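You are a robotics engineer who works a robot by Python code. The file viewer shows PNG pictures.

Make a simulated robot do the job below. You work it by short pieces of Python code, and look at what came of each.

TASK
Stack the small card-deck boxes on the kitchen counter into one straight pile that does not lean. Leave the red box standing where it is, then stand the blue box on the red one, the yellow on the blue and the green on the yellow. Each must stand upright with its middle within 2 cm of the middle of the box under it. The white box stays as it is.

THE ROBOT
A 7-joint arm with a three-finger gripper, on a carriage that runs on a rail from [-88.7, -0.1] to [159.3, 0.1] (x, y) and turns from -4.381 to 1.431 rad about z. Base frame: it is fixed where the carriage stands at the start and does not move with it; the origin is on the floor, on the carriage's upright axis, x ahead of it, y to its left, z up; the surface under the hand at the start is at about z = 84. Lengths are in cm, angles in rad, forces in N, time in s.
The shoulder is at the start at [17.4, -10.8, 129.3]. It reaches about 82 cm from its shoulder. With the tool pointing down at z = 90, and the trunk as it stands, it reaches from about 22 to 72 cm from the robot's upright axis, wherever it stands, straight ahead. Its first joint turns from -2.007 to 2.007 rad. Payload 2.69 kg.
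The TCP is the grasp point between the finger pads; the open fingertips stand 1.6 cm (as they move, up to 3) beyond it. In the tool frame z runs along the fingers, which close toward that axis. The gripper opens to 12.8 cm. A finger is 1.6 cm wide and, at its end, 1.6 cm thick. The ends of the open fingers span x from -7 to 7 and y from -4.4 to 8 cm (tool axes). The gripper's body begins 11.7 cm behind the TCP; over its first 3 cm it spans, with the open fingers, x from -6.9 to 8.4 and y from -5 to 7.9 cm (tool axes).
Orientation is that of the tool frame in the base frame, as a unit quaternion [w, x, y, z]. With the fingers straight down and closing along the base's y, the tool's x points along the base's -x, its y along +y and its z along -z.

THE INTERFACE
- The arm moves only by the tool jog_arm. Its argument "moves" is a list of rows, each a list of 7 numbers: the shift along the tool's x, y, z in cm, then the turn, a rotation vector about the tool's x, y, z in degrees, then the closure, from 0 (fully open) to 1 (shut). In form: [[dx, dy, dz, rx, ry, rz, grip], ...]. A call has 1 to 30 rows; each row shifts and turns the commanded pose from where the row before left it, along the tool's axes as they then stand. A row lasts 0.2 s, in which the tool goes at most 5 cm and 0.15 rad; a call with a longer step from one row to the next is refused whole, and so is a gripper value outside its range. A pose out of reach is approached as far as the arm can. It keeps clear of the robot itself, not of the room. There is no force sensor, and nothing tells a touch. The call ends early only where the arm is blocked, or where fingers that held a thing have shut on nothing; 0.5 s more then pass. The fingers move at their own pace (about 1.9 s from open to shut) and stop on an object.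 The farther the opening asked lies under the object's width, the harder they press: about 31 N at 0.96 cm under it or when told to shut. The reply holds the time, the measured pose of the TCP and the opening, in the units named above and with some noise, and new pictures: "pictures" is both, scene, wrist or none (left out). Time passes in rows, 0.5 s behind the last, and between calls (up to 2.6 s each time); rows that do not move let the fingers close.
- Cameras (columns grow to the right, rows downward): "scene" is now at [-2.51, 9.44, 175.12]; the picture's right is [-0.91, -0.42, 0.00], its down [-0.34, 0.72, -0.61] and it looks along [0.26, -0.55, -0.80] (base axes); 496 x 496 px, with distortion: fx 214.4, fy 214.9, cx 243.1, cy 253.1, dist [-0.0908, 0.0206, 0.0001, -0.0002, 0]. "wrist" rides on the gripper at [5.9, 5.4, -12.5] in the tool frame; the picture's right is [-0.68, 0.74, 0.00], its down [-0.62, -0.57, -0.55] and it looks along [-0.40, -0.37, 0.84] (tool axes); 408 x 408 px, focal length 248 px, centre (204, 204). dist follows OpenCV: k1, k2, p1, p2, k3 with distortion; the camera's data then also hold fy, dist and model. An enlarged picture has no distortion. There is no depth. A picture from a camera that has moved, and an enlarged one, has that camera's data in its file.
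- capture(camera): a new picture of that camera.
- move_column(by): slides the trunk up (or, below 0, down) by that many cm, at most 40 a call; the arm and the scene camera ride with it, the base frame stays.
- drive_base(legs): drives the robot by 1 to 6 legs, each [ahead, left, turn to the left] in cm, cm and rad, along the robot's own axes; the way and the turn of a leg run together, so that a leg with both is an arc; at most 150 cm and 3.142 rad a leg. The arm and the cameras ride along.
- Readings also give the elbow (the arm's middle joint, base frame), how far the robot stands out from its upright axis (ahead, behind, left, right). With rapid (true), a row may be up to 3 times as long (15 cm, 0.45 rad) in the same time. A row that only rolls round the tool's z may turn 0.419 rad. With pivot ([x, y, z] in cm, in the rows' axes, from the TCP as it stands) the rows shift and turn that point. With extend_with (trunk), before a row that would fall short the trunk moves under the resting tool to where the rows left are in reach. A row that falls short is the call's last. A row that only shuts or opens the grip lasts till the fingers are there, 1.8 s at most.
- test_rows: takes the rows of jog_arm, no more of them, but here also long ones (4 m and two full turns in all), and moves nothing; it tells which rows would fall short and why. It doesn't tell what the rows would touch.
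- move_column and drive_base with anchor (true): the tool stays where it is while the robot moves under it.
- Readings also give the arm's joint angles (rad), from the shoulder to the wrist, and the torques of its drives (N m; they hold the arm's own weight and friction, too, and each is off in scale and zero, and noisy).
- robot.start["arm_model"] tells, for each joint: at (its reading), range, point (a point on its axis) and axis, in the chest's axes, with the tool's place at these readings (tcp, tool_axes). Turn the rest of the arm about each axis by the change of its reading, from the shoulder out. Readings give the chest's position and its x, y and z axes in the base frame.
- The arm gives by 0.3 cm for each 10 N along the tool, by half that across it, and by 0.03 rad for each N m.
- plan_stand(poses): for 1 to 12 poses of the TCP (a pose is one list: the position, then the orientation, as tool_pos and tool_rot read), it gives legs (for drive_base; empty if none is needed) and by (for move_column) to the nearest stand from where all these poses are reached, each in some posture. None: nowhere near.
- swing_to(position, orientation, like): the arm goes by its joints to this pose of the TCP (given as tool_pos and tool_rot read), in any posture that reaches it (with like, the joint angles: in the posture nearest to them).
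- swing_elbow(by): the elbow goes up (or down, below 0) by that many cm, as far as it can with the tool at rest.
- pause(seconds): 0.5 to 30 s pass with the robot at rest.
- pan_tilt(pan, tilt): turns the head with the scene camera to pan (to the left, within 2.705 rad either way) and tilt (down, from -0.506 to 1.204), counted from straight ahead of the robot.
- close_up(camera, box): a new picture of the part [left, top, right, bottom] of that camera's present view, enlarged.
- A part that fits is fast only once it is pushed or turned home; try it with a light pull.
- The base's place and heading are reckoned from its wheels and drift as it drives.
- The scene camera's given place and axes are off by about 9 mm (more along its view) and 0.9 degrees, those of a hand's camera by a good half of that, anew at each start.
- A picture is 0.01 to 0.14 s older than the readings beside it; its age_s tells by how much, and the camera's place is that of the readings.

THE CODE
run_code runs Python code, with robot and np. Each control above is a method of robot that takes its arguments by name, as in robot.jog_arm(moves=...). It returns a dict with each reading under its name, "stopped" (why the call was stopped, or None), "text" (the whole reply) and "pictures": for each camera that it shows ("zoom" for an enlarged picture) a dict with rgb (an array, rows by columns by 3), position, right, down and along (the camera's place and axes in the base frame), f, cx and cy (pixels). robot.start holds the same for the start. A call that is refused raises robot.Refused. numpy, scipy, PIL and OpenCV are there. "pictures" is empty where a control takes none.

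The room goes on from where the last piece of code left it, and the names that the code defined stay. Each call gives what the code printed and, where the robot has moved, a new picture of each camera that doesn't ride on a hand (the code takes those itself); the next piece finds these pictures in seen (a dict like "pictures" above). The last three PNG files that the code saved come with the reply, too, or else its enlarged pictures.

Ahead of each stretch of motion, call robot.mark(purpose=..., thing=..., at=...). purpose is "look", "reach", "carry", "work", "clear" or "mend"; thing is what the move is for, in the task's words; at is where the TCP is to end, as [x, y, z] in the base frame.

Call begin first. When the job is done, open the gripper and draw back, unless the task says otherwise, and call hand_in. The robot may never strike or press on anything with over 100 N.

Request:
begin()

```text
The code runs in /workdir/runs/start0.
time_s: 0.0
tool_pos: [23.06, -41.6, 114.37]
tool_rot: [0.0, 0.001, 1.0, 0.001]
finger_gap: 12.81
joint angles: [0.756, 0.634, 0.346, 2.058, -0.225, 0.862, -1.616]
joint torques: [0.56, 0.74, -10.41, -3.39, -0.06, 0.2, 0.0]
elbow: [19.84, -23.39, 157.36]
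trunk travel left (down, up): [-93.0, 6.0]
robot x, y, heading: [-0.08, 0.03, -0.0]
stands out: [180.3, 109.7, 22.9, 46.8]
chest position: [-0.03, 0.07, 131.34]
chest axes: [[1.0, 0.0, 0.0], [0.0, 1.0, 0.0], [0.0, 0.0, 1.0]]
head pan, tilt: [-1.133, 0.92]
at 0 s; pictures: scene
```

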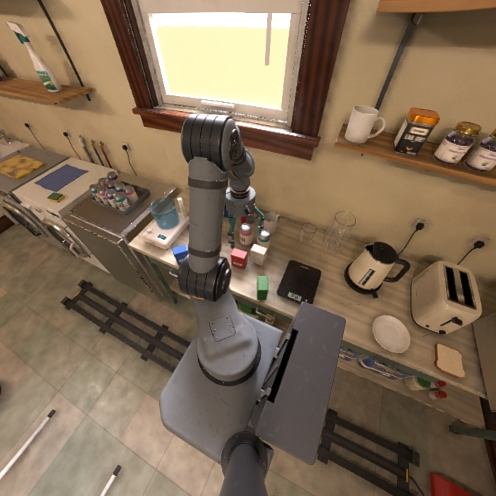

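```python
from PIL import Image
import json
print({k:(v if k not in('pictures',) else list(v)) for k,v in robot.start.items()})
r=robot.close_up(camera='scene',box=[160,190,320,350])
z0=r['pictures']['zoom']
Image.fromarray(z0['rgb']).save('z0.png')
r=robot.capture(camera='wrist')
w0=r['pictures']['wrist']
Image.fromarray(w0['rgb']).resize((816,816),Image.LANCZOS).save('w0.png')
for p in (z0,w0): print({k:v for k,v in p.items() if k!='rgb'}, p['rgb'].shape)
```

```text
{'stopped': None, 'text': 'time_s: 0.0\ntool_pos: [23.06, -41.6, 114.37]\ntool_rot: [0.0, 0.001, 1.0, 0.001]\nfinger_gap: 12.81\njoint angles: [0.756, 0.634, 0.346, 2.058, -0.225, 0.862, -1.616]\njoint torques: [0.56, 0.74, -10.41, -3.39, -0.06, 0.2, 0.0]\nelbow: [19.84, -23.39, 157.36]\ntrunk travel left (down, up): [-93.0, 6.0]\nrobot x, y, heading: [-0.08, 0.03, -0.0]\nstands out: [180.3, 109.7, 22.9, 46.8]\nchest position: [-0.03, 0.07, 131.34]\nchest axes: [[1.0, 0.0, 0.0], [0.0, 1.0, 0.0], [0.0, 0.0, 1.0]]\nhead pan, tilt: [-1.133, 0.92]', 'time_s': 0.0, 'tool_pos': [23.06, -41.6, 114.37], 'tool_rot': [0.0, 0.001, 1.0, 0.001], 'finger_gap': 12.81, 'joint angles': [0.756, 0.634, 0.346, 2.058, -0.225, 0.862, -1.616], 'joint torques': [0.56, 0.74, -10.41, -3.39, -0.06, 0.2, 0.0], 'elbow': [19.84, -23.39, 157.36], 'trunk travel left (down, up)': [-93.0, 6.0], 'robot x, y, heading': [-0.08, 0.03, -0.0], 'stands out': [180.3, 109.7, 22.9, 46.8], 'chest position': [-0.03, 0.07, 131.34], 'chest axes': [[1.0, 0.0, 0.0], [0.0, 1.0, 0.0], [0.0, 0.0, 1.0]], 'head pan, tilt': [-1.133, 0.92], 'pictures': ['scene', 'wrist'], 'arm_model': {'at': [0.7566, 0.63321, 0.34488, 2.05687, -0.22602, 0.86149, -1.61565], 'range': [[-1.95477, 1.95477], [-2.35619, 2.35619], [-0.31416, 2.70526], [0.03491, 2.56563], [-2.86234, 2.86234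], [-2.86234, 2.86234], [-3.00197, 3.00197]], 'point': [[6.0, 0.0, -10.0], [17.42, -10.78, -2.0], [17.42, -10.78, 0.0], [19.76, -23.58, 25.84], [21.13, -31.08, 22.7], [23.05, -41.59, 10.99], [23.05, -41.59, 3.99]], 'axis': [[0.0, 0.0, -1.0], [0.0, 0.0, -1.0], [0.9837, 0.18, 0.0], [0.9837, 0.18, 0.0], [0.1213, -0.6631, -0.7386], [0.865, -0.0388, -0.5002], [0.0, 0.0001, -1.0]], 'slides': [False, False, False, False, False, False, False], 'tcp': [23.05, -41.59, -17.01], 'tool_axes': [[-1.0, 0.0001, 0.0], [0.0001, 1.0, 0.0001], [0.0, 0.0001, -1.0]]}}
{'position': array([ -2.51,   9.44, 175.12]), 'right': array([-0.9052, -0.4249,  0.    ]), 'down': array([-0.3381,  0.7203, -0.6056]), 'along': array([ 0.2573, -0.5483, -0.7957]), 'f': 644.5, 'cx': 257.6, 'cy': 194.6, 'age_s': 0.037} (496, 496, 3)
{'position': array([ 17.05, -36.18, 126.77]), 'right': array([ 6.758e-01,  7.371e-01, -2.000e-04]), 'down': array([ 0.6165, -0.5651,  0.5483]), 'along': array([ 0.4041, -0.3706, -0.8363]), 'f': 248.5, 'cx': 204.0, 'cy': 204.0, 'age_s': 0.018} (408, 408, 3)
at 0 s; pictures: z0.png, w0.png
```

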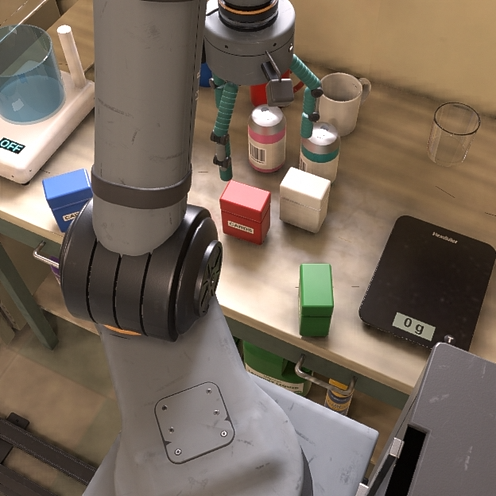

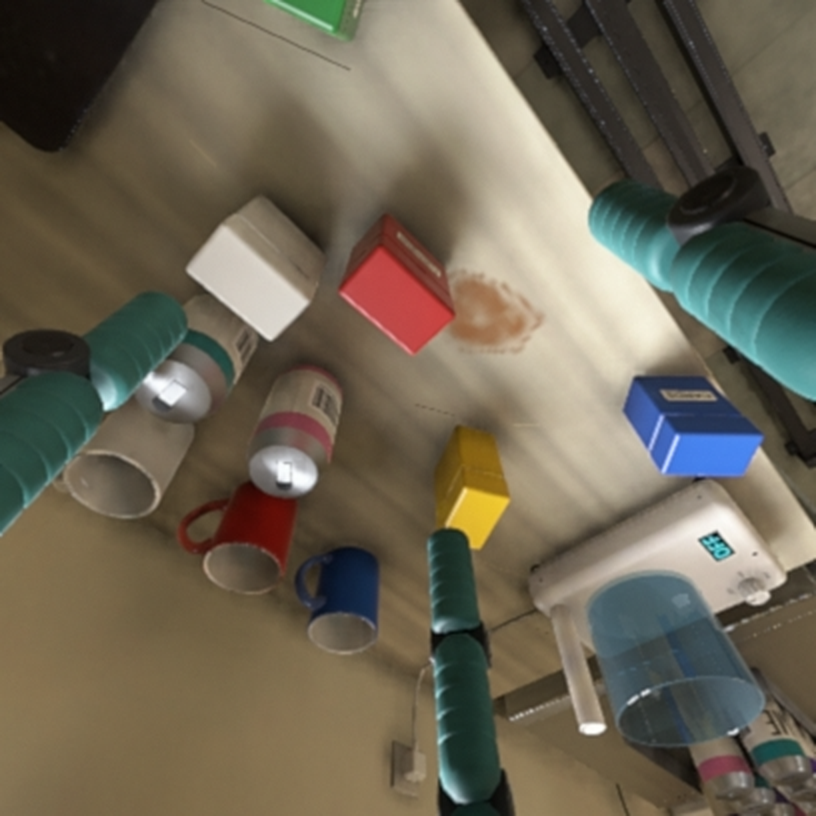

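```python
import cv2
from scipy.spatial.transform import Rotation as Rot
def ray(p,u,v):
    d=p['along']+p['right']*(u-p['cx'])/p['f']+p['down']*(v-p['cy'])/p['f']
    return np.array(p['position'],float),d/np.linalg.norm(d)
def onz(p,u,v,z):
    o,d=ray(p,u,v); return o+d*(z-o[2])/d[2]
def proj(p,X):
    X=np.atleast_2d(X)-p['position']
    z=X@p['along']
    return np.c_[p['cx']+p['f']*(X@p['right'])/z,p['cy']+p['f']*(X@p['down'])/z]
def tri(obs):
    A=np.zeros((3,3));b=np.zeros(3)
    for p,u,v in obs:
        o,d=ray(p,u,v);M=np.eye(3)-np.outer(d,d);A+=M;b+=M@o
    X=np.linalg.solve(A,b)
    return X,[float(np.linalg.norm(np.cross(X-ray(*ob)[0],ray(*ob)[1]))) for ob in obs]
def zoom(cam,box,name=None,size=None):
    p=robot.close_up(camera=cam,box=box)['pictures']['zoom']
    if name:
        im=Image.fromarray(p['rgb'])
        if size: im=im.resize((im.width*size,im.height*size),Image.LANCZOS)
        im.save(name)
    return p
sR=zoom('scene',[222,238,274,290],'sR.png',2)
wR=zoom('wrist',[160,95,245,180],'wR.png',2)
sG=zoom('scene',[240,265,285,310],'sG.png',2)
for p in (sR,wR,sG): print({k:v for k,v in p.items() if k!='rgb'}, p['rgb'].shape)
```

```text
{'position': array([ -2.51,   9.44, 175.12]), 'right': array([-0.9052, -0.4249,  0.    ]), 'down': array([-0.3381,  0.7203, -0.6056]), 'along': array([ 0.2573, -0.5483, -0.7957]), 'f': 2034.0, 'cx': 201.1, 'cy': 144.3, 'age_s': 0.037} (496, 496, 3)
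{'position': array([ 17.05, -36.18, 126.77]), 'right': array([ 6.758e-01,  7.371e-01, -2.000e-04]), 'down': array([ 0.6165, -0.5651,  0.5483]), 'along': array([ 0.4041, -0.3706, -0.8363]), 'f': 1192.6, 'cx': 211.2, 'cy': 523.2, 'age_s': 0.018} (408, 408, 3)
{'position': array([ -2.51,   9.44, 175.12]), 'right': array([-0.9052, -0.4249,  0.    ]), 'down': array([-0.3381,  0.7203, -0.6056]), 'along': array([ 0.2573, -0.5483, -0.7957]), 'f': 2337.9, 'cx': 34.0, 'cy': -129.5, 'age_s': 0.037} (496, 496, 3)
at 0 s; pictures: sR.png, wR.png, sG.png
```

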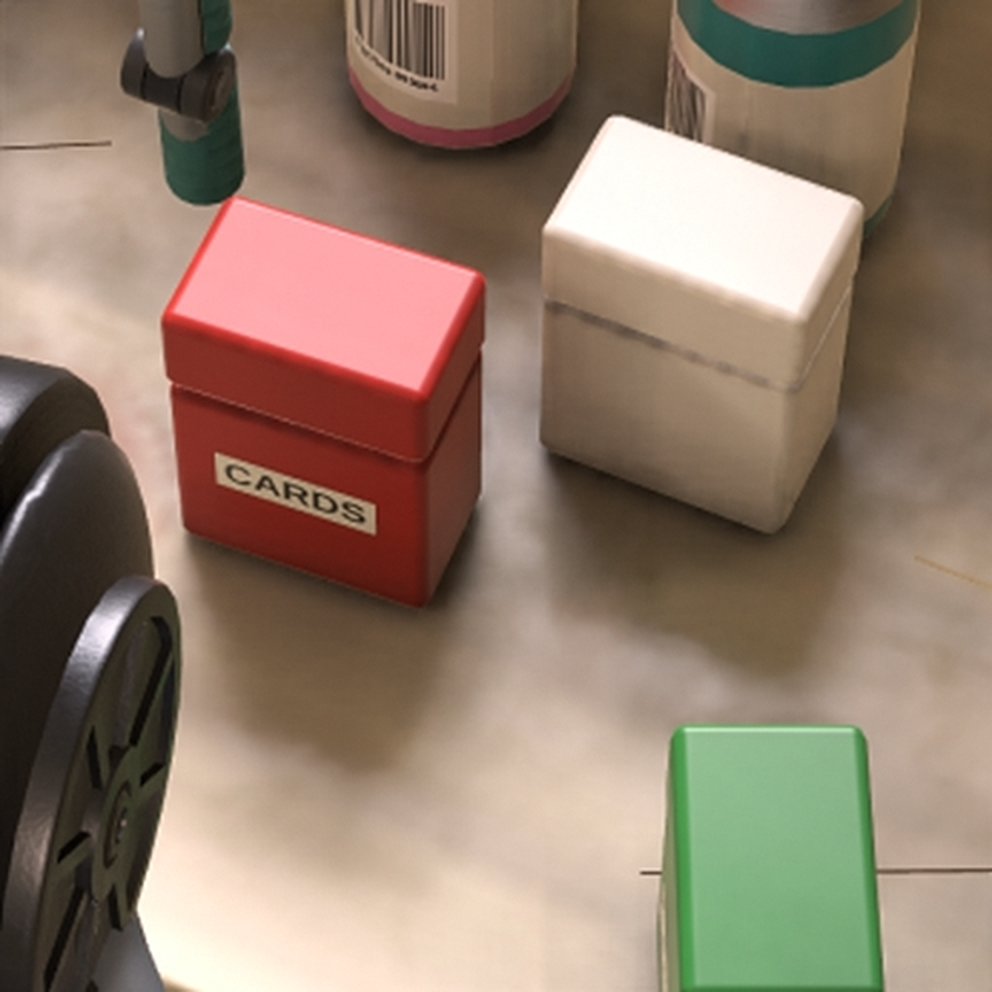

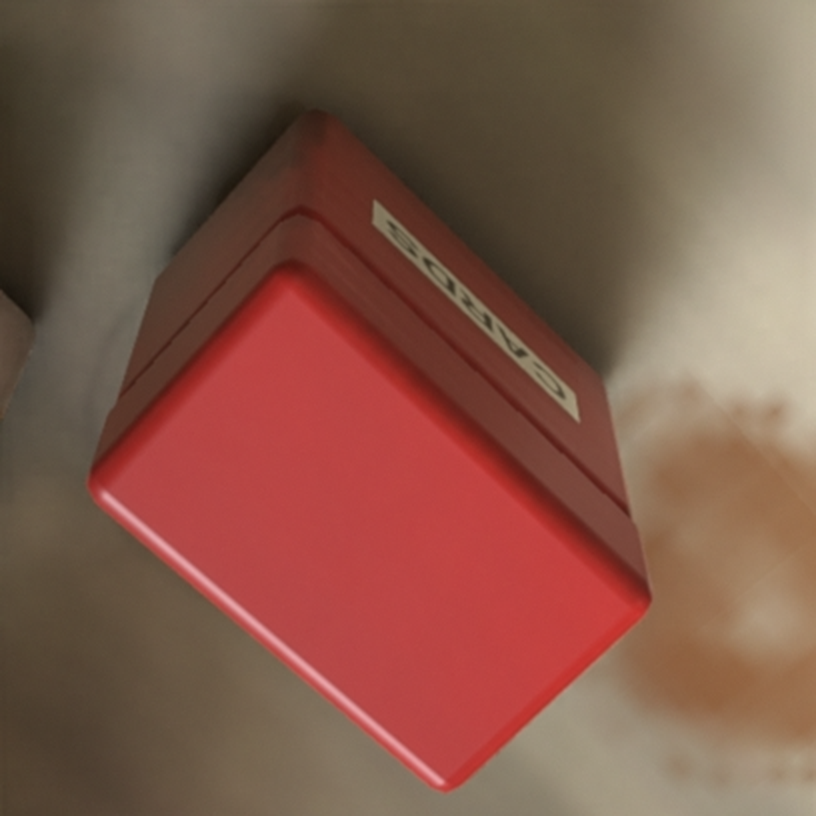

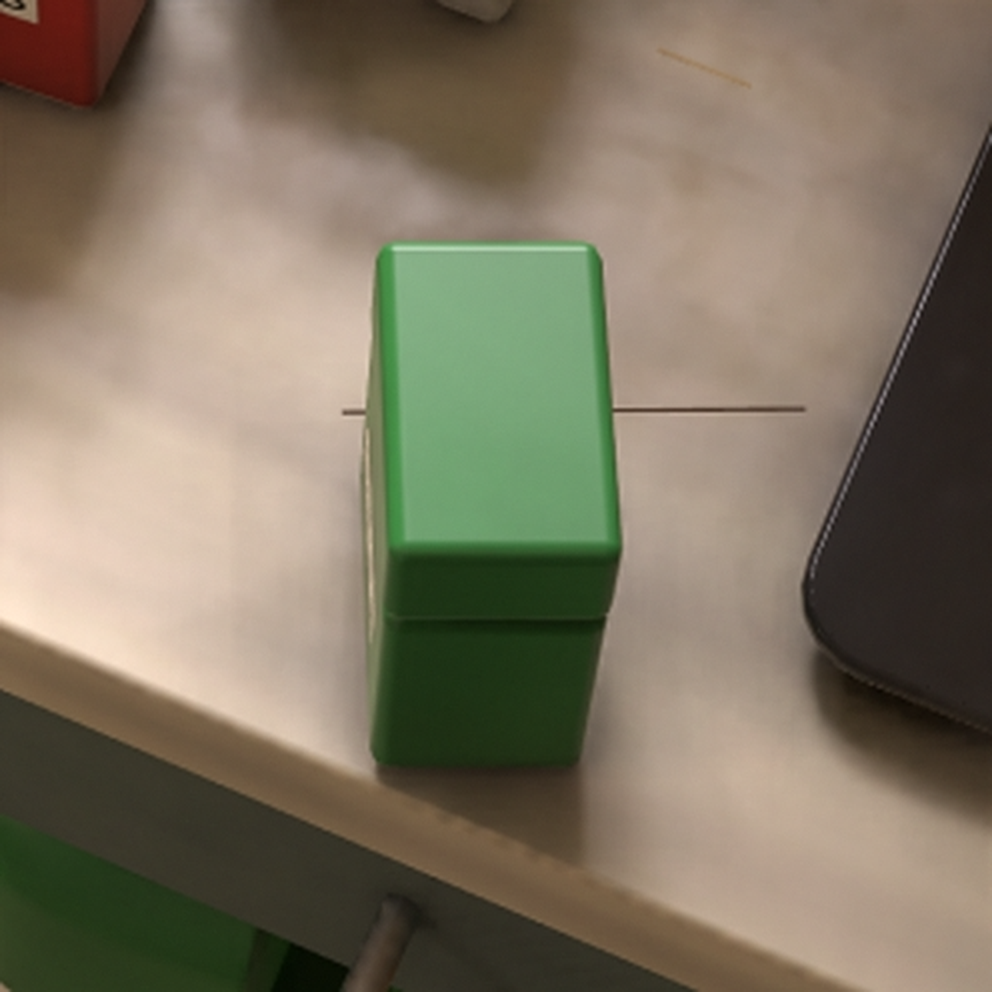

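```python
wB=zoom('wrist',[303,170,388,255],'wB.png',2)
wY=zoom('wrist',[195,200,280,285],'wY.png',2)
sB=zoom('scene',[162,235,207,280],'sB.png',2)
wW=zoom('wrist',[85,90,170,175])
pairs={'near -x top':((424,400),(287,265)),'near +x top':((161,316),(655,600)),'far +x top':((233,194),(446,797)),'far -x top':((487,273),(86,487)),
'near -x bot':((426,610),(316,105)),'near +x bot':((183,530),(607,385)),
'label':((215,453),(579,421)),'label2':((376,505),(373,227)),'label3':((376,535),(374,200))}
for k,(a,b) in pairs.items():
    X,e=tri([(sR,a[0]/2,a[1]/2),(wR,b[0]/2,b[1]/2)]);print(k,X.round(2),np.round(e,2))
```

```text
near -x top [ 22.1  -43.63  93.8 ] [0.27 0.27]
near +x top [ 28.86 -42.76  94.65] [0.3 0.3]
far +x top [ 29.14 -47.12  94.5 ] [0.39 0.39]
far -x top [ 22.44 -48.08  93.48] [0.29 0.29]
near -x bot [ 22.   -43.53  84.5 ] [0.32 0.32]
near +x bot [ 28.77 -42.82  85.09] [0.31 0.31]
label [ 27.69 -42.86  89.28] [0.32 0.32]
label2 [ 23.35 -43.36  88.84] [0.31 0.31]
label3 [ 23.3  -43.29  87.57] [0.29 0.29]
at 0 s; pictures: wB.png, wY.png, sB.png
```

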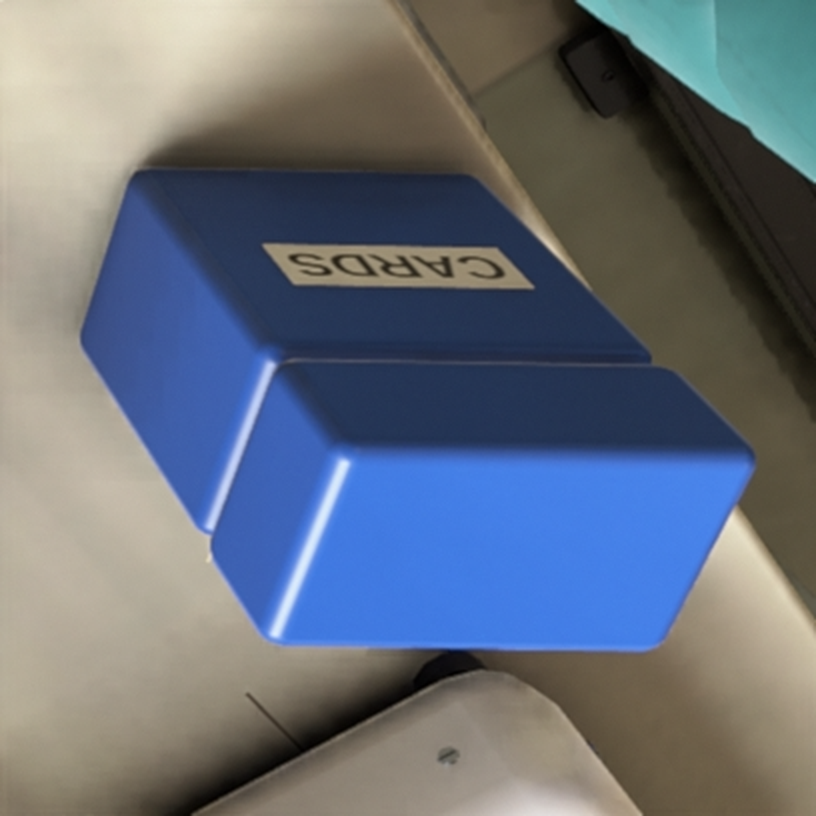

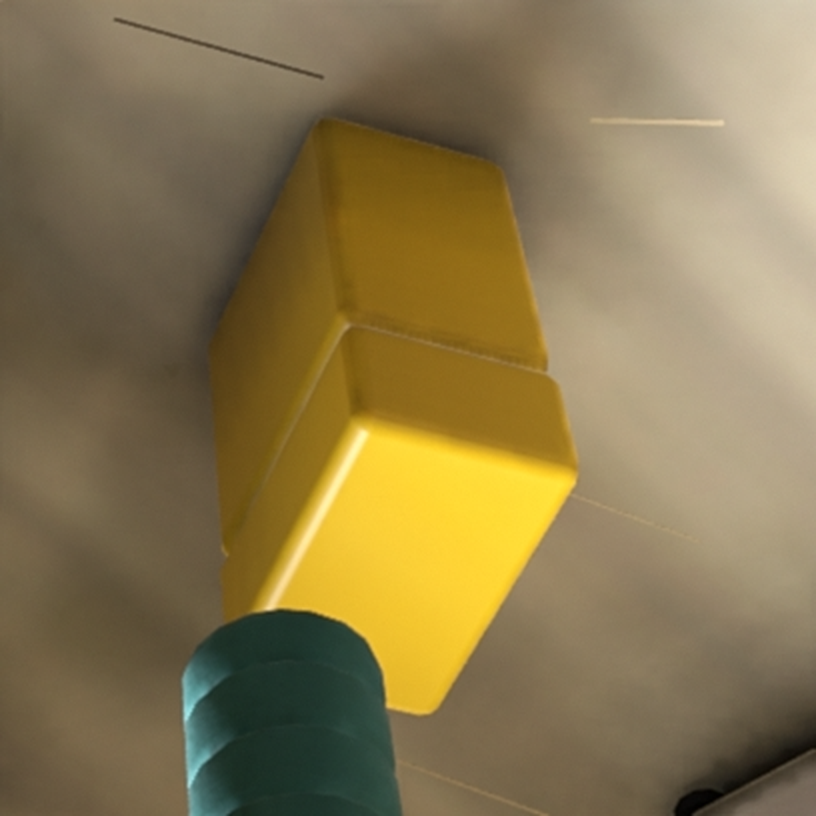

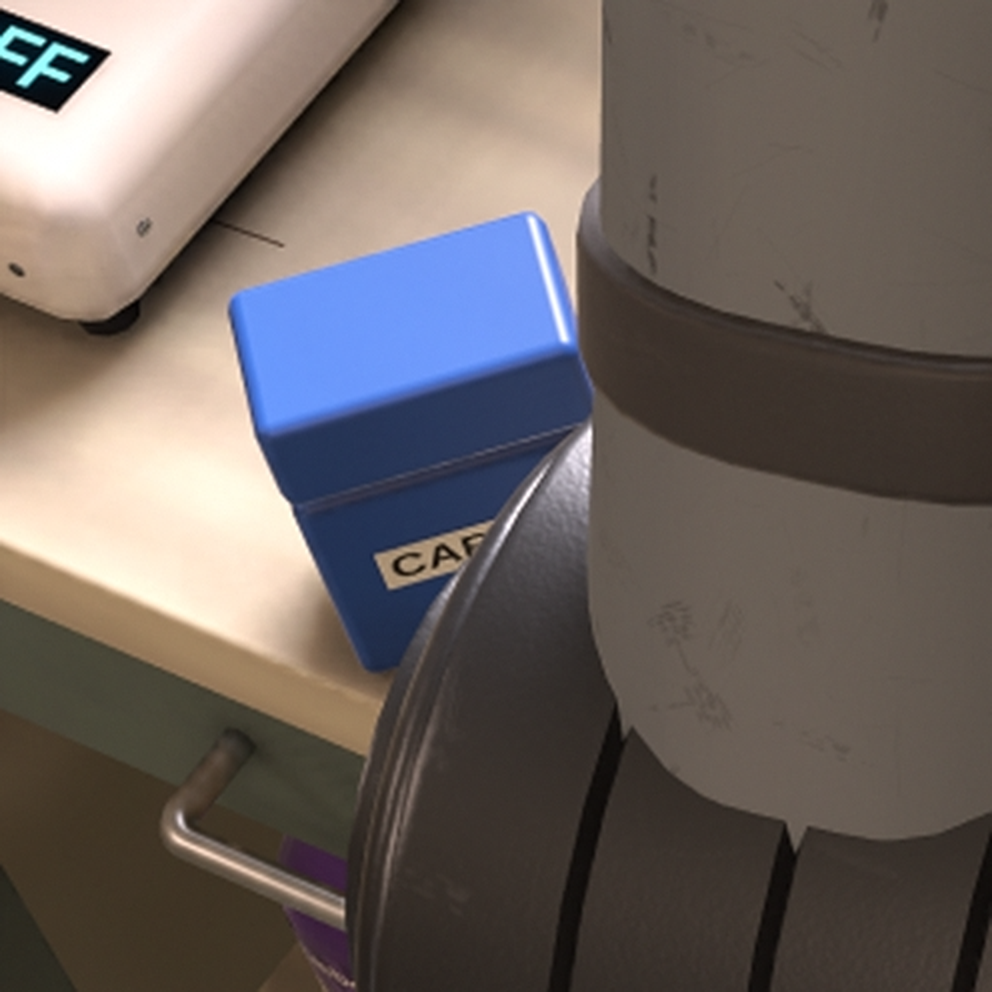

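```python
sH=zoom('scene',[212,185,282,255],'sH.png',2)
wG=zoom('wrist',[115,0,200,85],'wG.png',2)
sA=zoom('scene',[130,170,230,270],'sA.png',2)
```

```text
at 0 s; pictures: sH.png, wG.png, sA.png
```

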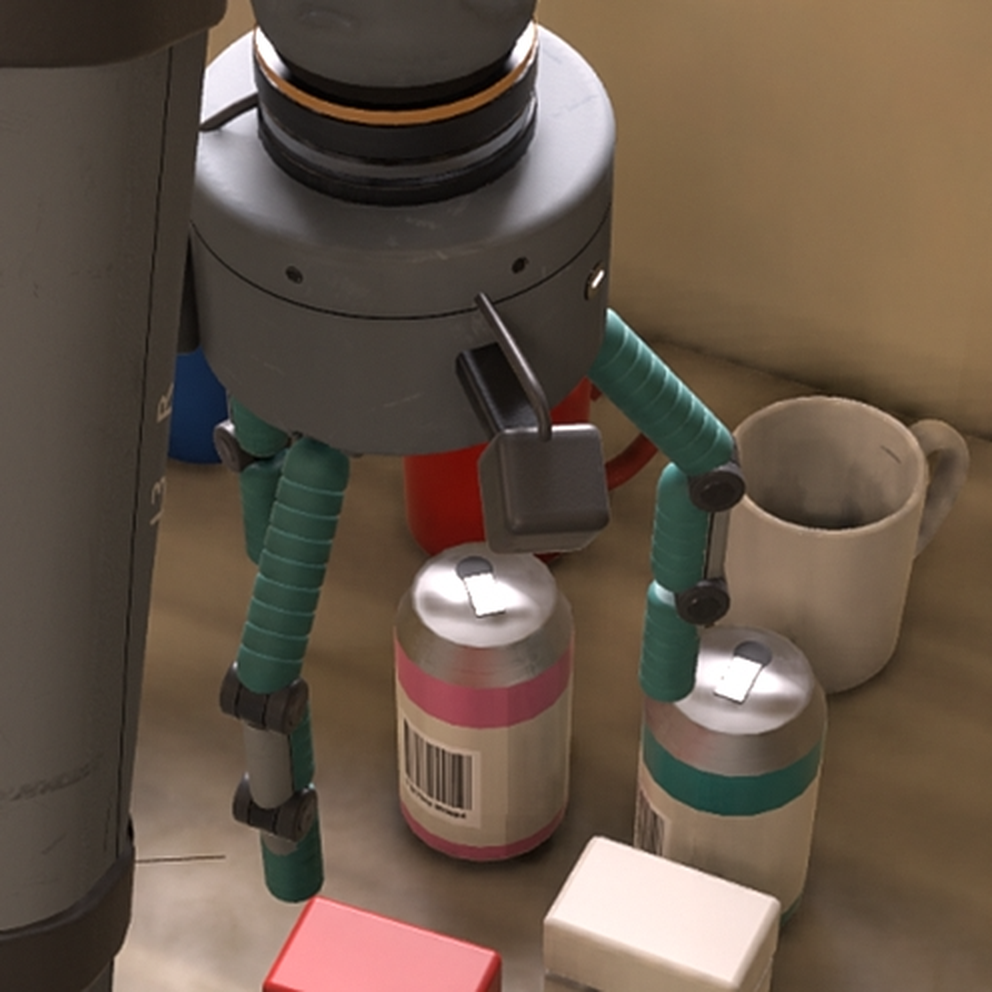

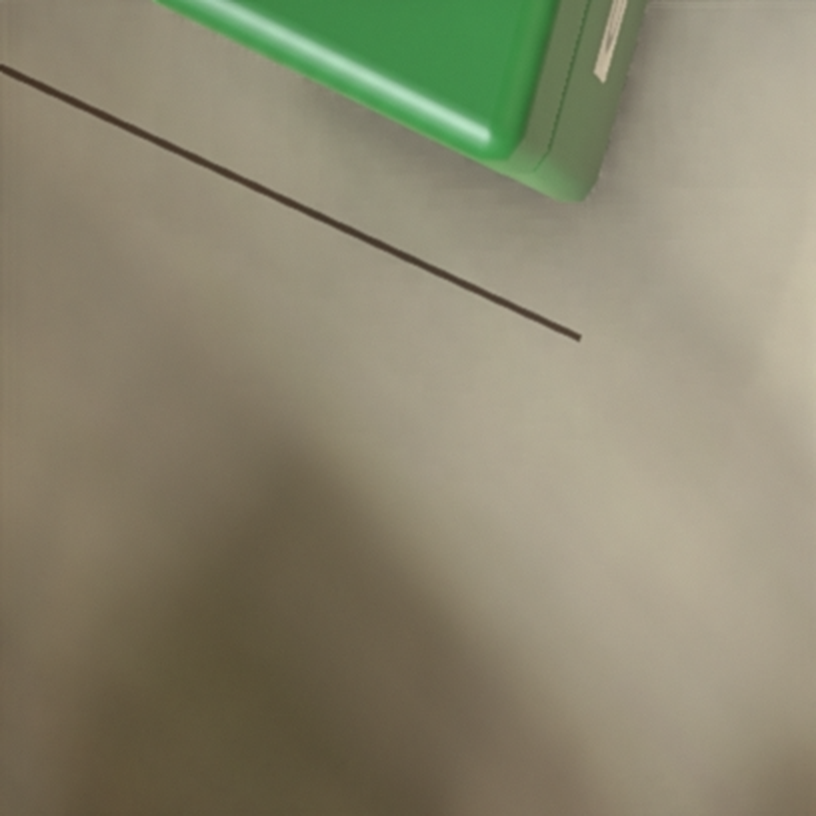

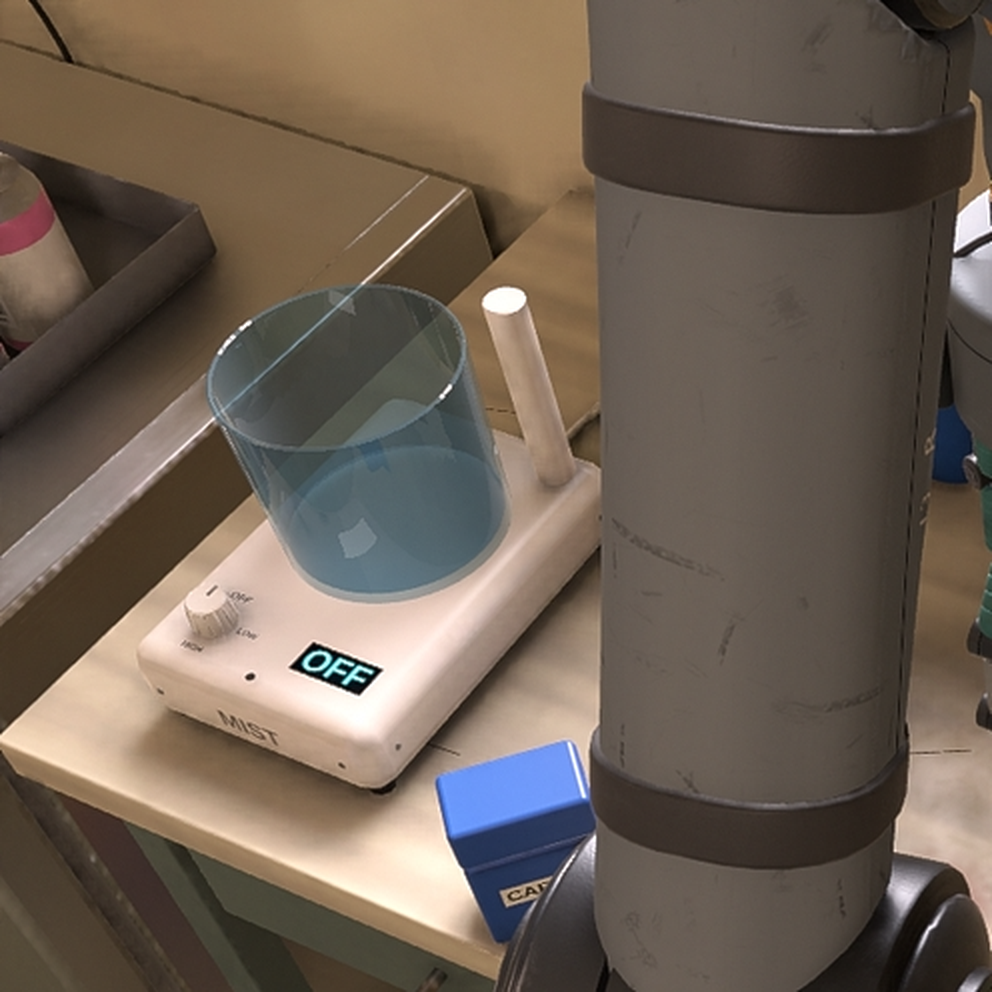

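```python
from scipy.optimize import least_squares
for nm,p,pts in [('R',wR,[(287,265),(655,600),(446,797),(86,487)]),('Rs',sR,[(424,400),(161,316),(233,194),(487,273)]),('Ws',sR,[(803,325),(540,228),(611,112),(866,202)]),
 ('B',wB,[(338,452),(760,455),(660,655),(262,645)]),('Bs',sB,[(580,348),(265,437),(227,298),(538,208)]),('Y',wY,[(358,420),(581,472),(432,718)]),('Gs',sG,[(379,241),(600,241),(623,553),(392,553)])]:
    P=np.array([onz(p,u/2,v/2,93.6) for u,v in pts]); print(nm,P[:,:2].round(2).tolist(),'c',((P[0]+P[2])/2)[:2].round(2),np.linalg.norm(np.diff(P,axis=0),axis=1).round(2),np.degrees(np.arctan2(*np.diff(P,axis=0)[:,[1,0]].T)).round(1))
for nm,p,pts in [('R',wR,[(316,105),(607,385),(158,275)]),('B',wB,[(135,168),(473,174),(79,342)]),('Y',wY,[(321,116),(503,165),(209,355)]),('Gs',sG,[(372,768),(582,768)])]:
    P=np.array([onz(p,u/2,v/2,84.2) for u,v in pts]); print(nm,P[:,:2].round(2).tolist())
```

```text
R [[22.4, -43.6], [29.58, -43.0], [29.9, -47.47], [22.69, -47.94]] c [ 26.15 -45.54] [7.21 4.49 7.23] [   4.8  -85.8 -176.3]
Rs [[21.9, -43.84], [28.95, -43.38], [29.07, -47.65], [22.12, -48.09]] c [ 25.48 -45.74] [7.07 4.27 6.96] [   3.7  -88.4 -176.4]
Ws [[14.29, -49.96], [21.5, -49.98], [21.38, -54.28], [14.29, -54.3]] c [ 17.84 -52.12] [7.21 4.3  7.1 ] [  -0.2  -91.5 -179.8]
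B [[49.98, -36.27], [54.95, -30.94], [58.26, -34.03], [53.12, -39.28]] c [ 54.12 -35.15] [7.29 4.53 7.34] [  47.   -43.1 -134.4]
Bs [[48.6, -36.74], [53.49, -31.69], [56.63, -34.55], [51.78, -39.75]] c [ 52.62 -35.65] [7.02 4.25 7.11] [  45.9  -42.2 -133.1]
Y [[42.74, -52.89], [46.6, -50.61], [50.1, -56.9]] c [ 46.42 -54.89] [4.49 7.2 ] [ 30.5 -60.9]
Gs [[12.74, -37.89], [8.68, -39.79], [5.74, -33.42], [9.78, -31.52]] c [  9.24 -35.65] [4.48 7.02 4.47] [-154.9  114.8   25.1]
R [[22.33, -43.48], [29.34, -42.94], [22.5, -47.5]]
B [[49.76, -36.07], [54.57, -31.03], [52.82, -39.05]]
Y [[42.57, -52.64], [46.31, -50.52], [46.08, -58.91]]
Gs [[9.65, -31.45], [5.67, -33.32]]
at 0 s; pictures: none, as the robot has not moved
```

```python
from scipy.ndimage import map_coordinates, gaussian_filter
RAD=0.25
def Rz(a): return Rot.from_euler('z',a).as_matrix()
def box_edges(c,R,dims,cam):
    # silhouette edges of the inner (shrunk) box; c = centre
    h=np.array(dims)/2-RAD; o=R.T@(cam-c); out=[]
    for ax in range(3):
        a,b=[i for i in range(3) if i!=ax]
        for sa in(-1,1):
            for sb in(-1,1):
                fa=sa*o[a]>h[a]+RAD; fb=sb*o[b]>h[b]+RAD
                if fa!=fb: out.append((ax,a,b,sa,sb))
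    return out
def edge_pts(e,c,R,dims):
    ax,a,b,sa,sb=e;h=np.array(dims)/2-RAD
    p=np.zeros(3);p[a]=sa*h[a];p[b]=sb*h[b];q=p.copy();p[ax]=-h[ax];q[ax]=h[ax]
    return c+R@p,c+R@q
def corr(p,d):
    # d: camera-frame shift (cm) and turn (rad)
    B=np.c_[p['right'],p['down'],p['along']]; U,_,Vt=np.linalg.svd(B);B=U@Vt
    B2=B@Rot.from_rotvec(d[3:]).as_matrix()
    q=dict(p);q['position']=np.array(p['position'])+B@d[:3];q['right'],q['down'],q['along']=B2.T
    return q
def chroma(rgb,col):
    f=rgb.astype(float)+8; s=f.sum(2); r,g,b=[f[...,i]/s for i in range(3)]
    return {'R':r-g,'B':b-r,'Y':(r+g)/2-b,'G':g-r}[col]
def find_edges(p,col,c,R,dims,w=8,n=14,thr=0.06):
    ch=gaussian_filter(chroma(p['rgb'],col),0.7);im=gaussian_filter(p['rgb'].astype(float),(0.7,0.7,0));res=[]
    cc=proj(p,c)[0];Hh,Ww=ch.shape
    for e in box_edges(c,R,dims,p['position']):
        A,B=edge_pts(e,c,R,dims);a,b=proj(p,[A,B]);t=(b-a)/np.linalg.norm(b-a);nn=np.array([-t[1],t[0]])
        if nn@(a-cc)<0: nn=-nn
        for s in np.linspace(.1,.9,n):
            X=A+(B-A)*s;x=proj(p,X)[0]+nn*RAD*p['f']/((X-p['position'])@p['along'])
            ss=np.arange(-w-3,w+3.01,.25);P=x+ss[:,None]*nn
            if P.min()<1 or P[:,0].max()>Ww-2 or P[:,1].max()>Hh-2: continue
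            v=np.mean([map_coordinates(ch,[P[:,1]-.5+k*t[1],P[:,0]-.5+k*t[0]],order=1) for k in(-1.5,0,1.5)],0)
            g=v[:-16]-v[16:];i=np.argmax(g)
            if g[i]<thr or i==0 or i==len(g)-1: continue
            i+=8
            V=np.array([np.mean([map_coordinates(im[...,j],[P[:,1]-.5+k*t[1],P[:,0]-.5+k*t[0]],order=1) for k in(-1.5,0,1.5)],0) for j in range(3)]).T
            lo,hi=max(i-12,0),min(i+12,len(ss)-1);dv=V[hi]-V[lo];fr=np.clip((V[lo:hi+1]-V[lo])@dv/(dv@dv),0,1)
            se=ss[lo]+np.trapezoid(1-fr,ss[lo:hi+1])
            res.append((e,x+se*nn))
    return res
def edge_res(p,obs,c,R,dims):
    r=[]
    for e,x in obs:
        A,B=edge_pts(e,c,R,dims);o,d=ray(p,*x);m=np.cross(B-A,d);m/=np.linalg.norm(m)
        if m@(A-c)<0:m=-m
        r.append(m@(o-A)-RAD)
    return np.array(r)
def draw(p,items,name,obs=None,k=2):
    im=cv2.resize(np.ascontiguousarray(p['rgb']),None,fx=k,fy=k,interpolation=cv2.INTER_CUBIC)
    for c,R,dims in items:
        h=np.array(dims)/2
        C=np.array([[i,j,l] for i in(-1,1) for j in(-1,1) for l in(-1,1)]);U=proj(p,c+(C*h)@R.T)*k
        for i in range(8):
            for j in range(i):
                if np.abs(C[i]-C[j]).sum()==2: cv2.line(im,tuple(int(x) for x in U[i]),tuple(int(x) for x in U[j]),(255,255,255),1,cv2.LINE_AA)
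    for e,x in (obs or []): cv2.circle(im,(int(x[0]*k),int(x[1]*k)),2,(255,0,255),-1)
    if name: Image.fromarray(im).save(name)
    return im
dims=[7.2,4.5,9.5]
init=[('w',wR,'R',26.1,-45.54,4.2),('s',sR,'R',25.48,-45.74,3.5),('w',wB,'B',54.12,-35.15,46.3),('s',sB,'B',52.62,-35.65,46.5),('w',wY,'Y',46.42,-54.89,-60.5),('s',sG,'G',9.24,-35.65,115)]
OBS=[];ims=[]
for cam,p,col,x,y,a in init:
    v=np.array([x,y,88.9,np.radians(a)])
    for w in (10,5):
        ob=find_edges(p,col,v[:3],Rz(v[3]),dims,w=w)
        s=least_squares(lambda v:edge_res(p,ob,v[:3],Rz(v[3]),dims),v,loss='soft_l1',f_scale=.02);v=s.x
    print(cam,col,v[:3].round(2),np.degrees(v[3]).round(1),len(ob),np.median(abs(s.fun)).round(3))
    OBS.append((cam,p,col,ob));ims.append(cv2.resize(draw(p,[(v[:3],Rz(v[3]),dims)],None,ob),(600,600),interpolation=cv2.INTER_AREA))
Image.fromarray(np.vstack([np.hstack(ims[:3]),np.hstack(ims[3:])])).save('fit.png')
```

```text
w R [ 25.97 -45.3   89.64] 3.2 70 0.033
s R [ 25.53 -45.7   88.89] 3.8 80 0.017
w B [ 53.11 -35.09  89.75] 44.9 84 0.027
s B [ 52.87 -35.8   88.67] 46.7 55 0.03
w Y [ 45.64 -54.36  89.73] -59.5 72 0.035
s G [  9.22 -35.66  88.75] 113.5 66 0.03
at 0 s; pictures: fit.png
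```

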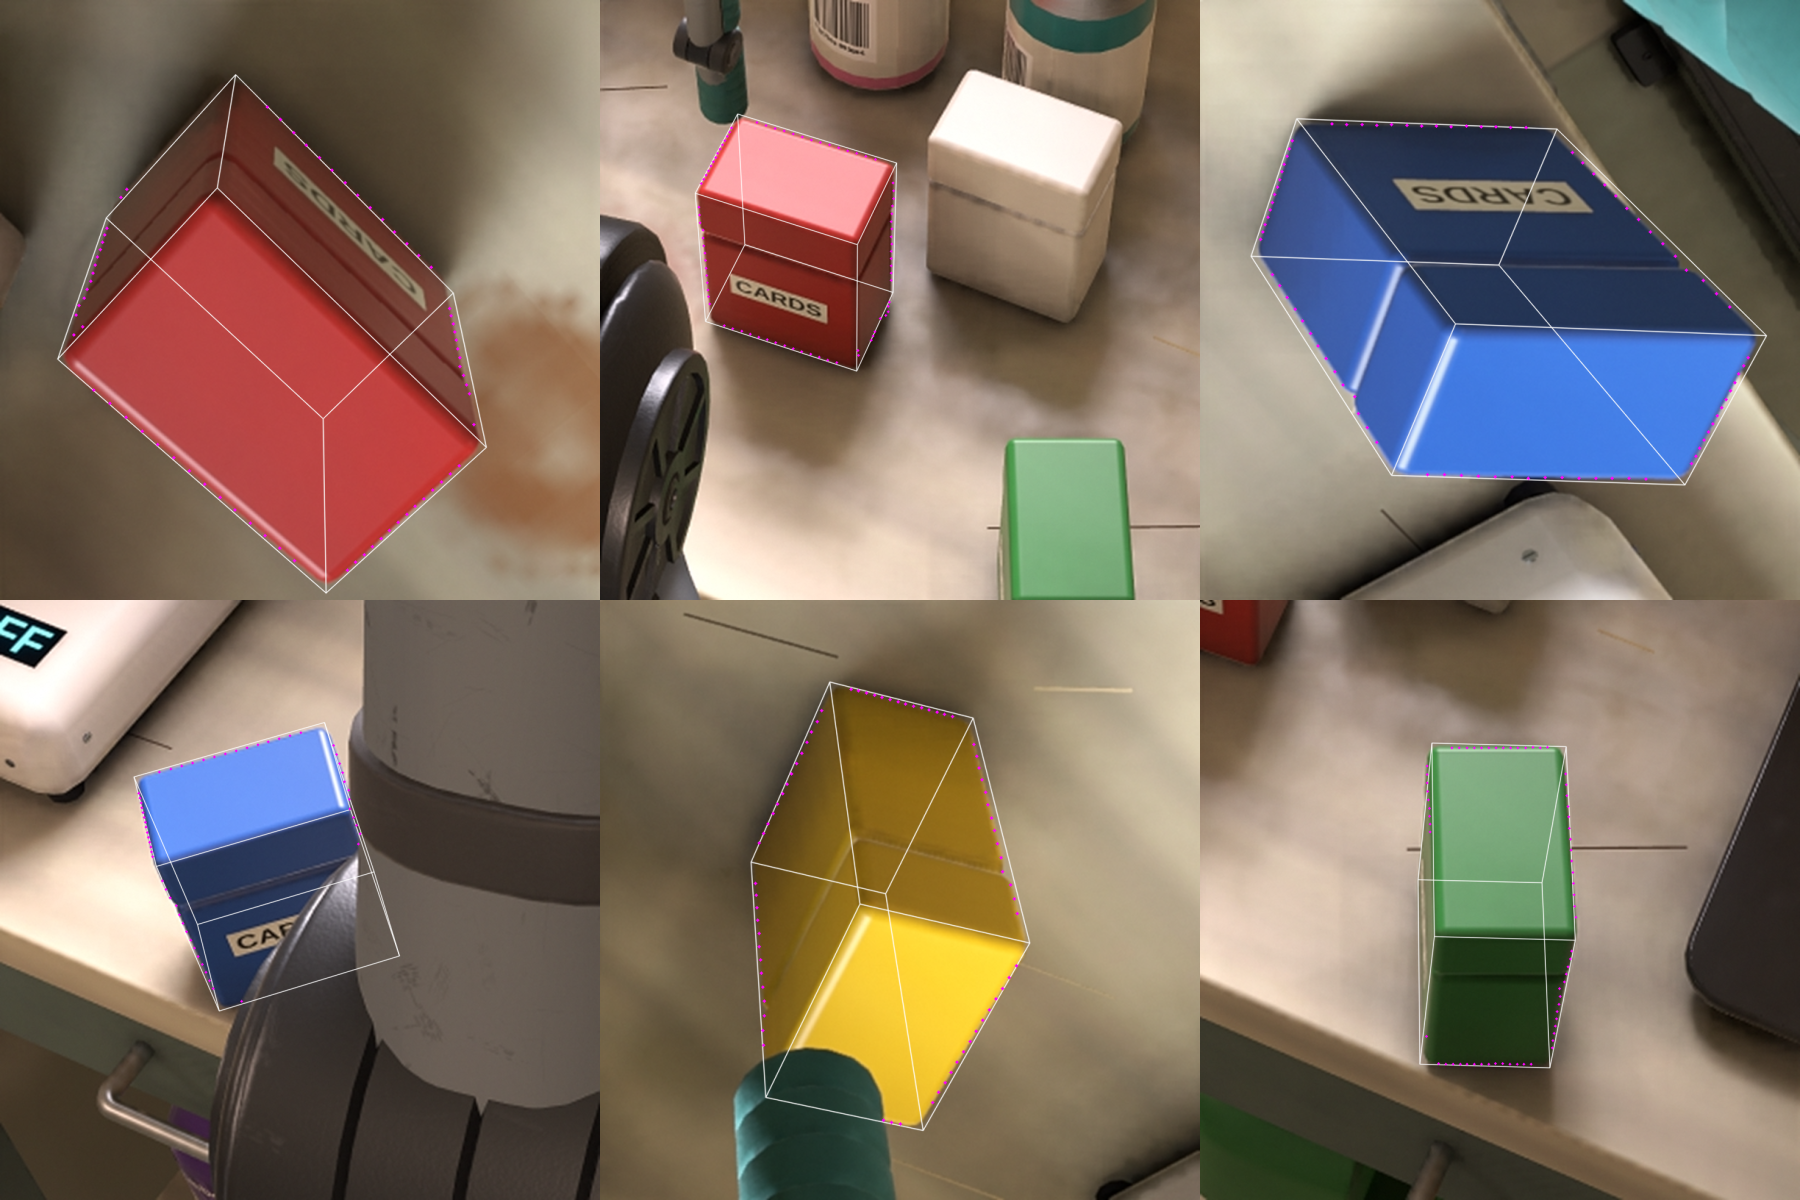

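```python
PTS=[([('s',sG,343/2,411.5/2),('w',wG,581/2,338/2)],True),
     ([('s',sB,284/2,245/2),('w',wB,247/2,693/2)],True),
     ([('s',sR,111/2,143/2),('w',wY,114/2,18/2)],True),
     ([('s',sB,144/2,227/2),('w',wB,448/2,756/2)],False),
     ([('s',sR,215/2,453/2),('w',wR,580/2,422/2)],False),
     ([('s',sR,376/2,535/2),('w',wR,374/2,200/2)],False),
     ([('s',sB,373/2,553/2),('w',wB,535/2,290/2)],False)]
# box states: name -> (x,y,yaw,level)
ST={'R':[25.9,-45.4,np.radians(3.5),0],'B':[53,-35.3,np.radians(45.5),0],'Y':[45.7,-54.4,np.radians(-59.5),0],'G':[9.4,-35.5,np.radians(114),0]}
def bundle(z0prior=(84,.5),verbose=True,extra=None):
    global DW,DS,dims,Z0,COV
    names=[n for n in ST if any(o[2]==n for o in OBS)]
    def unpack(v): return v[:6],v[6:12],v[12:15],v[15],{n:v[16+3*i:19+3*i] for i,n in enumerate(names)}
    def f(v):
        dw,ds,dm,z0,S=unpack(v);r=[]
        D={'w':dw,'s':ds}
        for cam,p,n,ob in OBS:
            c=np.array([S[n][0],S[n][1],z0+dm[2]*(ST[n][3]+.5)])
            e=edge_res(corr(p,D[cam]),ob,c,Rz(S[n][2]),dm)/0.03
            r.append(np.sign(e)*np.sqrt(np.log1p(e**2))*0.45)
        for ob,flat in PTS:
            o=[(corr(p,D[cam]),u,v_) for cam,p,u,v_ in ob];X,_=tri(o)
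            for q in o:
                oo,d=ray(*q);r.append(np.cross(X-oo,d)/0.04)
            if flat:r.append([(X[2]-z0)/0.15])
        r+= [dw[:3]/.3,dw[3:]/.005,ds[:3]/[.5,.5,.8],ds[3:]/.009,[(z0-z0prior[0])/z0prior[1]]]
        if extra: r.append(extra(dw,ds,dm,z0))
        return np.concatenate(r)
    v=np.r_[DW,DS,dims,Z0,np.concatenate([ST[n][:3] for n in names])]
    s=least_squares(f,v,x_scale='jac',max_nfev=30);DW,DS,dims,Z0,S=unpack(s.x)
    sd=np.sqrt(np.diag(np.linalg.inv(s.jac.T@s.jac)))
    for n in names: ST[n][:3]=S[n]
    if verbose:
        print('cost',round(s.cost,1),'DW',DW[:3].round(2),np.degrees(DW[3:]).round(2),'DS',DS[:3].round(2),np.degrees(DS[3:]).round(2))
        print('dims',dims.round(2),sd[12:15].round(2),'z0',round(Z0,2),sd[15].round(2))
        for i,n in enumerate(names): print(n,S[n][:2].round(2),np.degrees(S[n][2]).round(1),'sd',sd[16+3*i:18+3*i].round(2))
DW=np.zeros(6);DS=np.zeros(6);Z0=84.3
bundle()
f1=zoom('wrist',[285,70,385,170]);f2=zoom('wrist',[0,125,100,225]);f3=zoom('wrist',[180,255,280,355])
Image.fromarray(np.hstack([f['rgb'] for f in(f1,f2,f3)])).resize((1836,612),Image.LANCZOS).save('f.png')
```

```text
cost 28.7 DW [ 0.15 -0.21  0.31] [-0.51  0.01  0.25] DS [ 0.39 -0.44 -0.74] [-0.05 -0.67  0.12]
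dims [7.09 4.4  9.79] [0.06 0.04 0.09] z0 84.55 0.39
R [ 26.29 -45.34] 3.6 sd [0.31 0.32]
B [ 53.72 -35.25] 46.0 sd [0.45 0.33]
Y [ 46.15 -54.61] -61.0 sd [0.41 0.38]
G [  9.78 -35.26] 114.6 sd [0.28 0.28]
at 0 s; pictures: f.png
```

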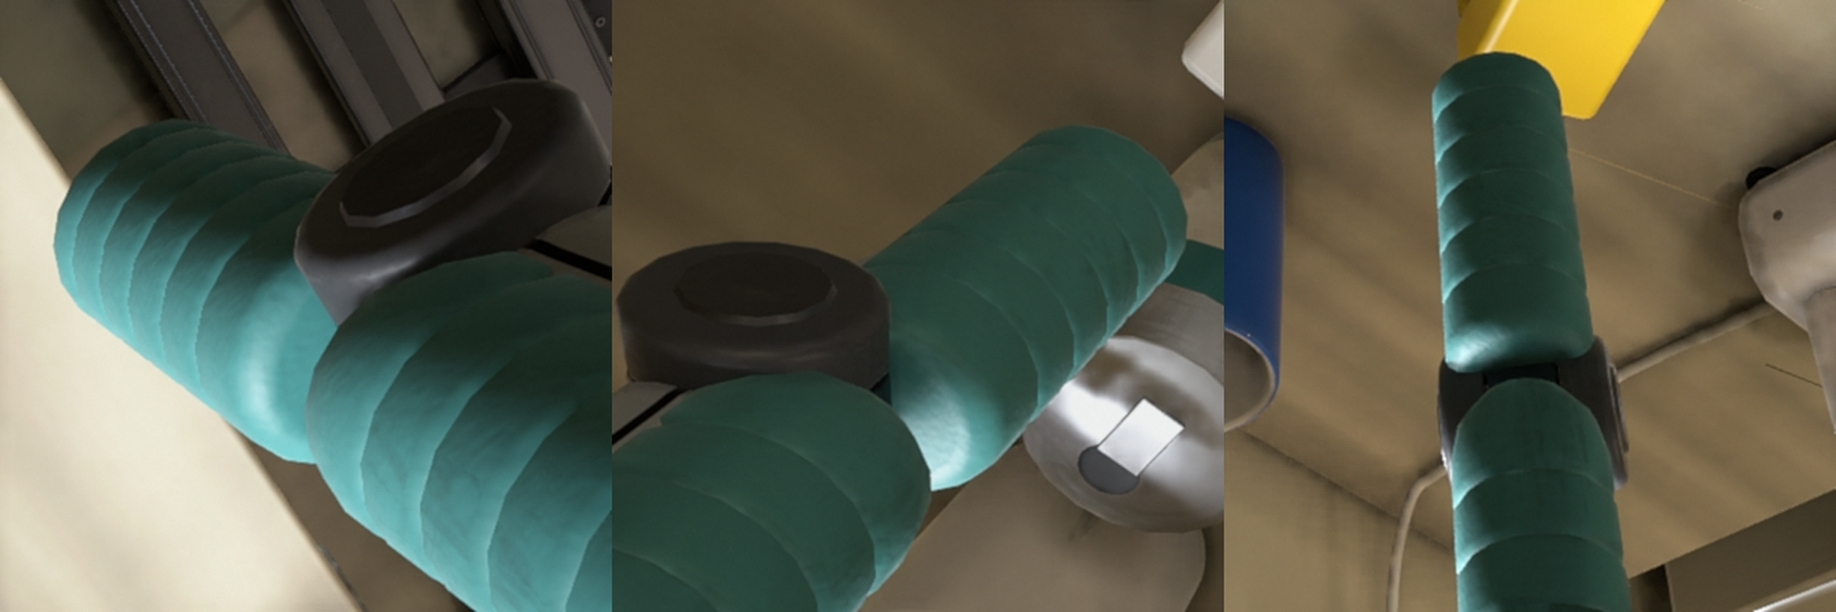

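```python
def q2R(q): return Rot.from_quat([q[1],q[2],q[3],q[0]]).as_matrix()
def R2q(R): q=Rot.from_matrix(R).as_quat(); return [q[3],q[0],q[1],q[2]]
def Rtool(a):  # fingers down, lone finger (tool +y) toward heading a
    y=np.array([np.cos(a),np.sin(a),0]);z=np.array([0,0,-1.]);return np.c_[np.cross(y,z),y,z]
def draw_f(p,pos,R,gap,zs=(1.6,),k=2):
    im=cv2.resize(np.ascontiguousarray(p['rgb']),None,fx=k,fy=k,interpolation=cv2.INTER_CUBIC)
    for a in (90,210,330):
        for z in zs:
            t=np.linspace(0,2*np.pi,40);r=gap/2+.8
            P=np.c_[r*np.cos(np.radians(a))+.8*np.cos(t),r*np.sin(np.radians(a))+.8*np.sin(t),0*t+z]
            cv2.polylines(im,[(proj(p,pos+P@R.T)*k).astype(np.int32)],True,(255,255,0),1,cv2.LINE_AA)
    return im
P0=np.array(robot.start['tool_pos']);R0=q2R(robot.start['tool_rot'])
a=[cv2.resize(draw_f(corr(f,DW),P0,R0,12.8,(1.4,0)),(600,600)) for f in(f1,f2,f3)]
b=[cv2.resize(draw_f(f,P0,R0,12.8,(1.4,0)),(600,600)) for f in(f1,f2,f3)]
Image.fromarray(np.vstack([np.hstack(a),np.hstack(b)])).save('f.png')
Image.fromarray(draw_f(corr(sH,DS),P0,R0,12.8,(1.4,))).save('fs.png')
print('rod top',tri([(corr(sA,DS),505/2,300/2),(corr(w0,DW),593/2,728/2)]))
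print('tank top',tri([(corr(sA,DS),338/2,365/2),(corr(w0,DW),690/2,709/2)]))
print('can top',tri([(corr(sH,DS),484/2,597/2),(corr(w0,DW),284/2,472/2)]))
print('screw',tri([(corr(sB,DS),144/2,227/2),(corr(wB,DW),448/2,756/2)]))
poses=[[54.3,-34.6,92]+R2q(Rtool(np.radians(46))),[46.6,-55.4,92]+R2q(Rtool(np.radians(-61))),[10.1,-36,92]+R2q(Rtool(np.radians(-65))),[27.2,-45.3,102]+R2q(Rtool(.06)),[27.2,-45.3,124]+R2q(Rtool(.06)),[27.2,-45.3,131]+R2q(Rtool(.06)),[10.1,-36,124]+R2q(Rtool(-.5))]
print(robot.plan_stand(poses=[[float(x) for x in p] for p in poses])['text'])
def rel(P,R,P2,R2,g): return [float(x) for x in np.r_[R.T@(P2-P),np.degrees(Rot.from_matrix(R.T@R2).as_rotvec()),g]]
rows=[];P,R=P0,R0
for i in (0,3,1,3,2,6,4,5):
    P2,R2=np.array(poses[i][:3]),q2R(poses[i][3:]);rows.append(rel(P,R,P2,R2,0));P,R=P2,R2
print(robot.test_rows(moves=rows)['text'])
```

```text
rod top (array([ 67.91137725, -58.49711866, 103.66356737]), [0.026102735641422407, 0.02610273564146497])
tank top (array([ 73.94675539, -50.89414571, 102.48496429]), [0.2275311801334668, 0.2275311801334477])
can top (array([ 30.41532406, -62.40441767,  94.63934875]), [0.04831778175685109, 0.04831778175684767])
screw (array([ 65.60857345, -38.52235082,  87.84219142]), [0.0076842062190838716, 0.007684206219079071])
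legs: [[15.03, 0.01, 0.0], [0.0, 0.0, -0.262]]
by: 0.0
would fall short: row 3 (row 3: the arm can't take that pose from this posture; short by 1.8 cm and 0.087 rad; another posture of the arm reaches the last pose; with extend_with the robot looks for a place from which the rows are in reach)
at 0 s; pictures: scene, f.png, fs.png
```

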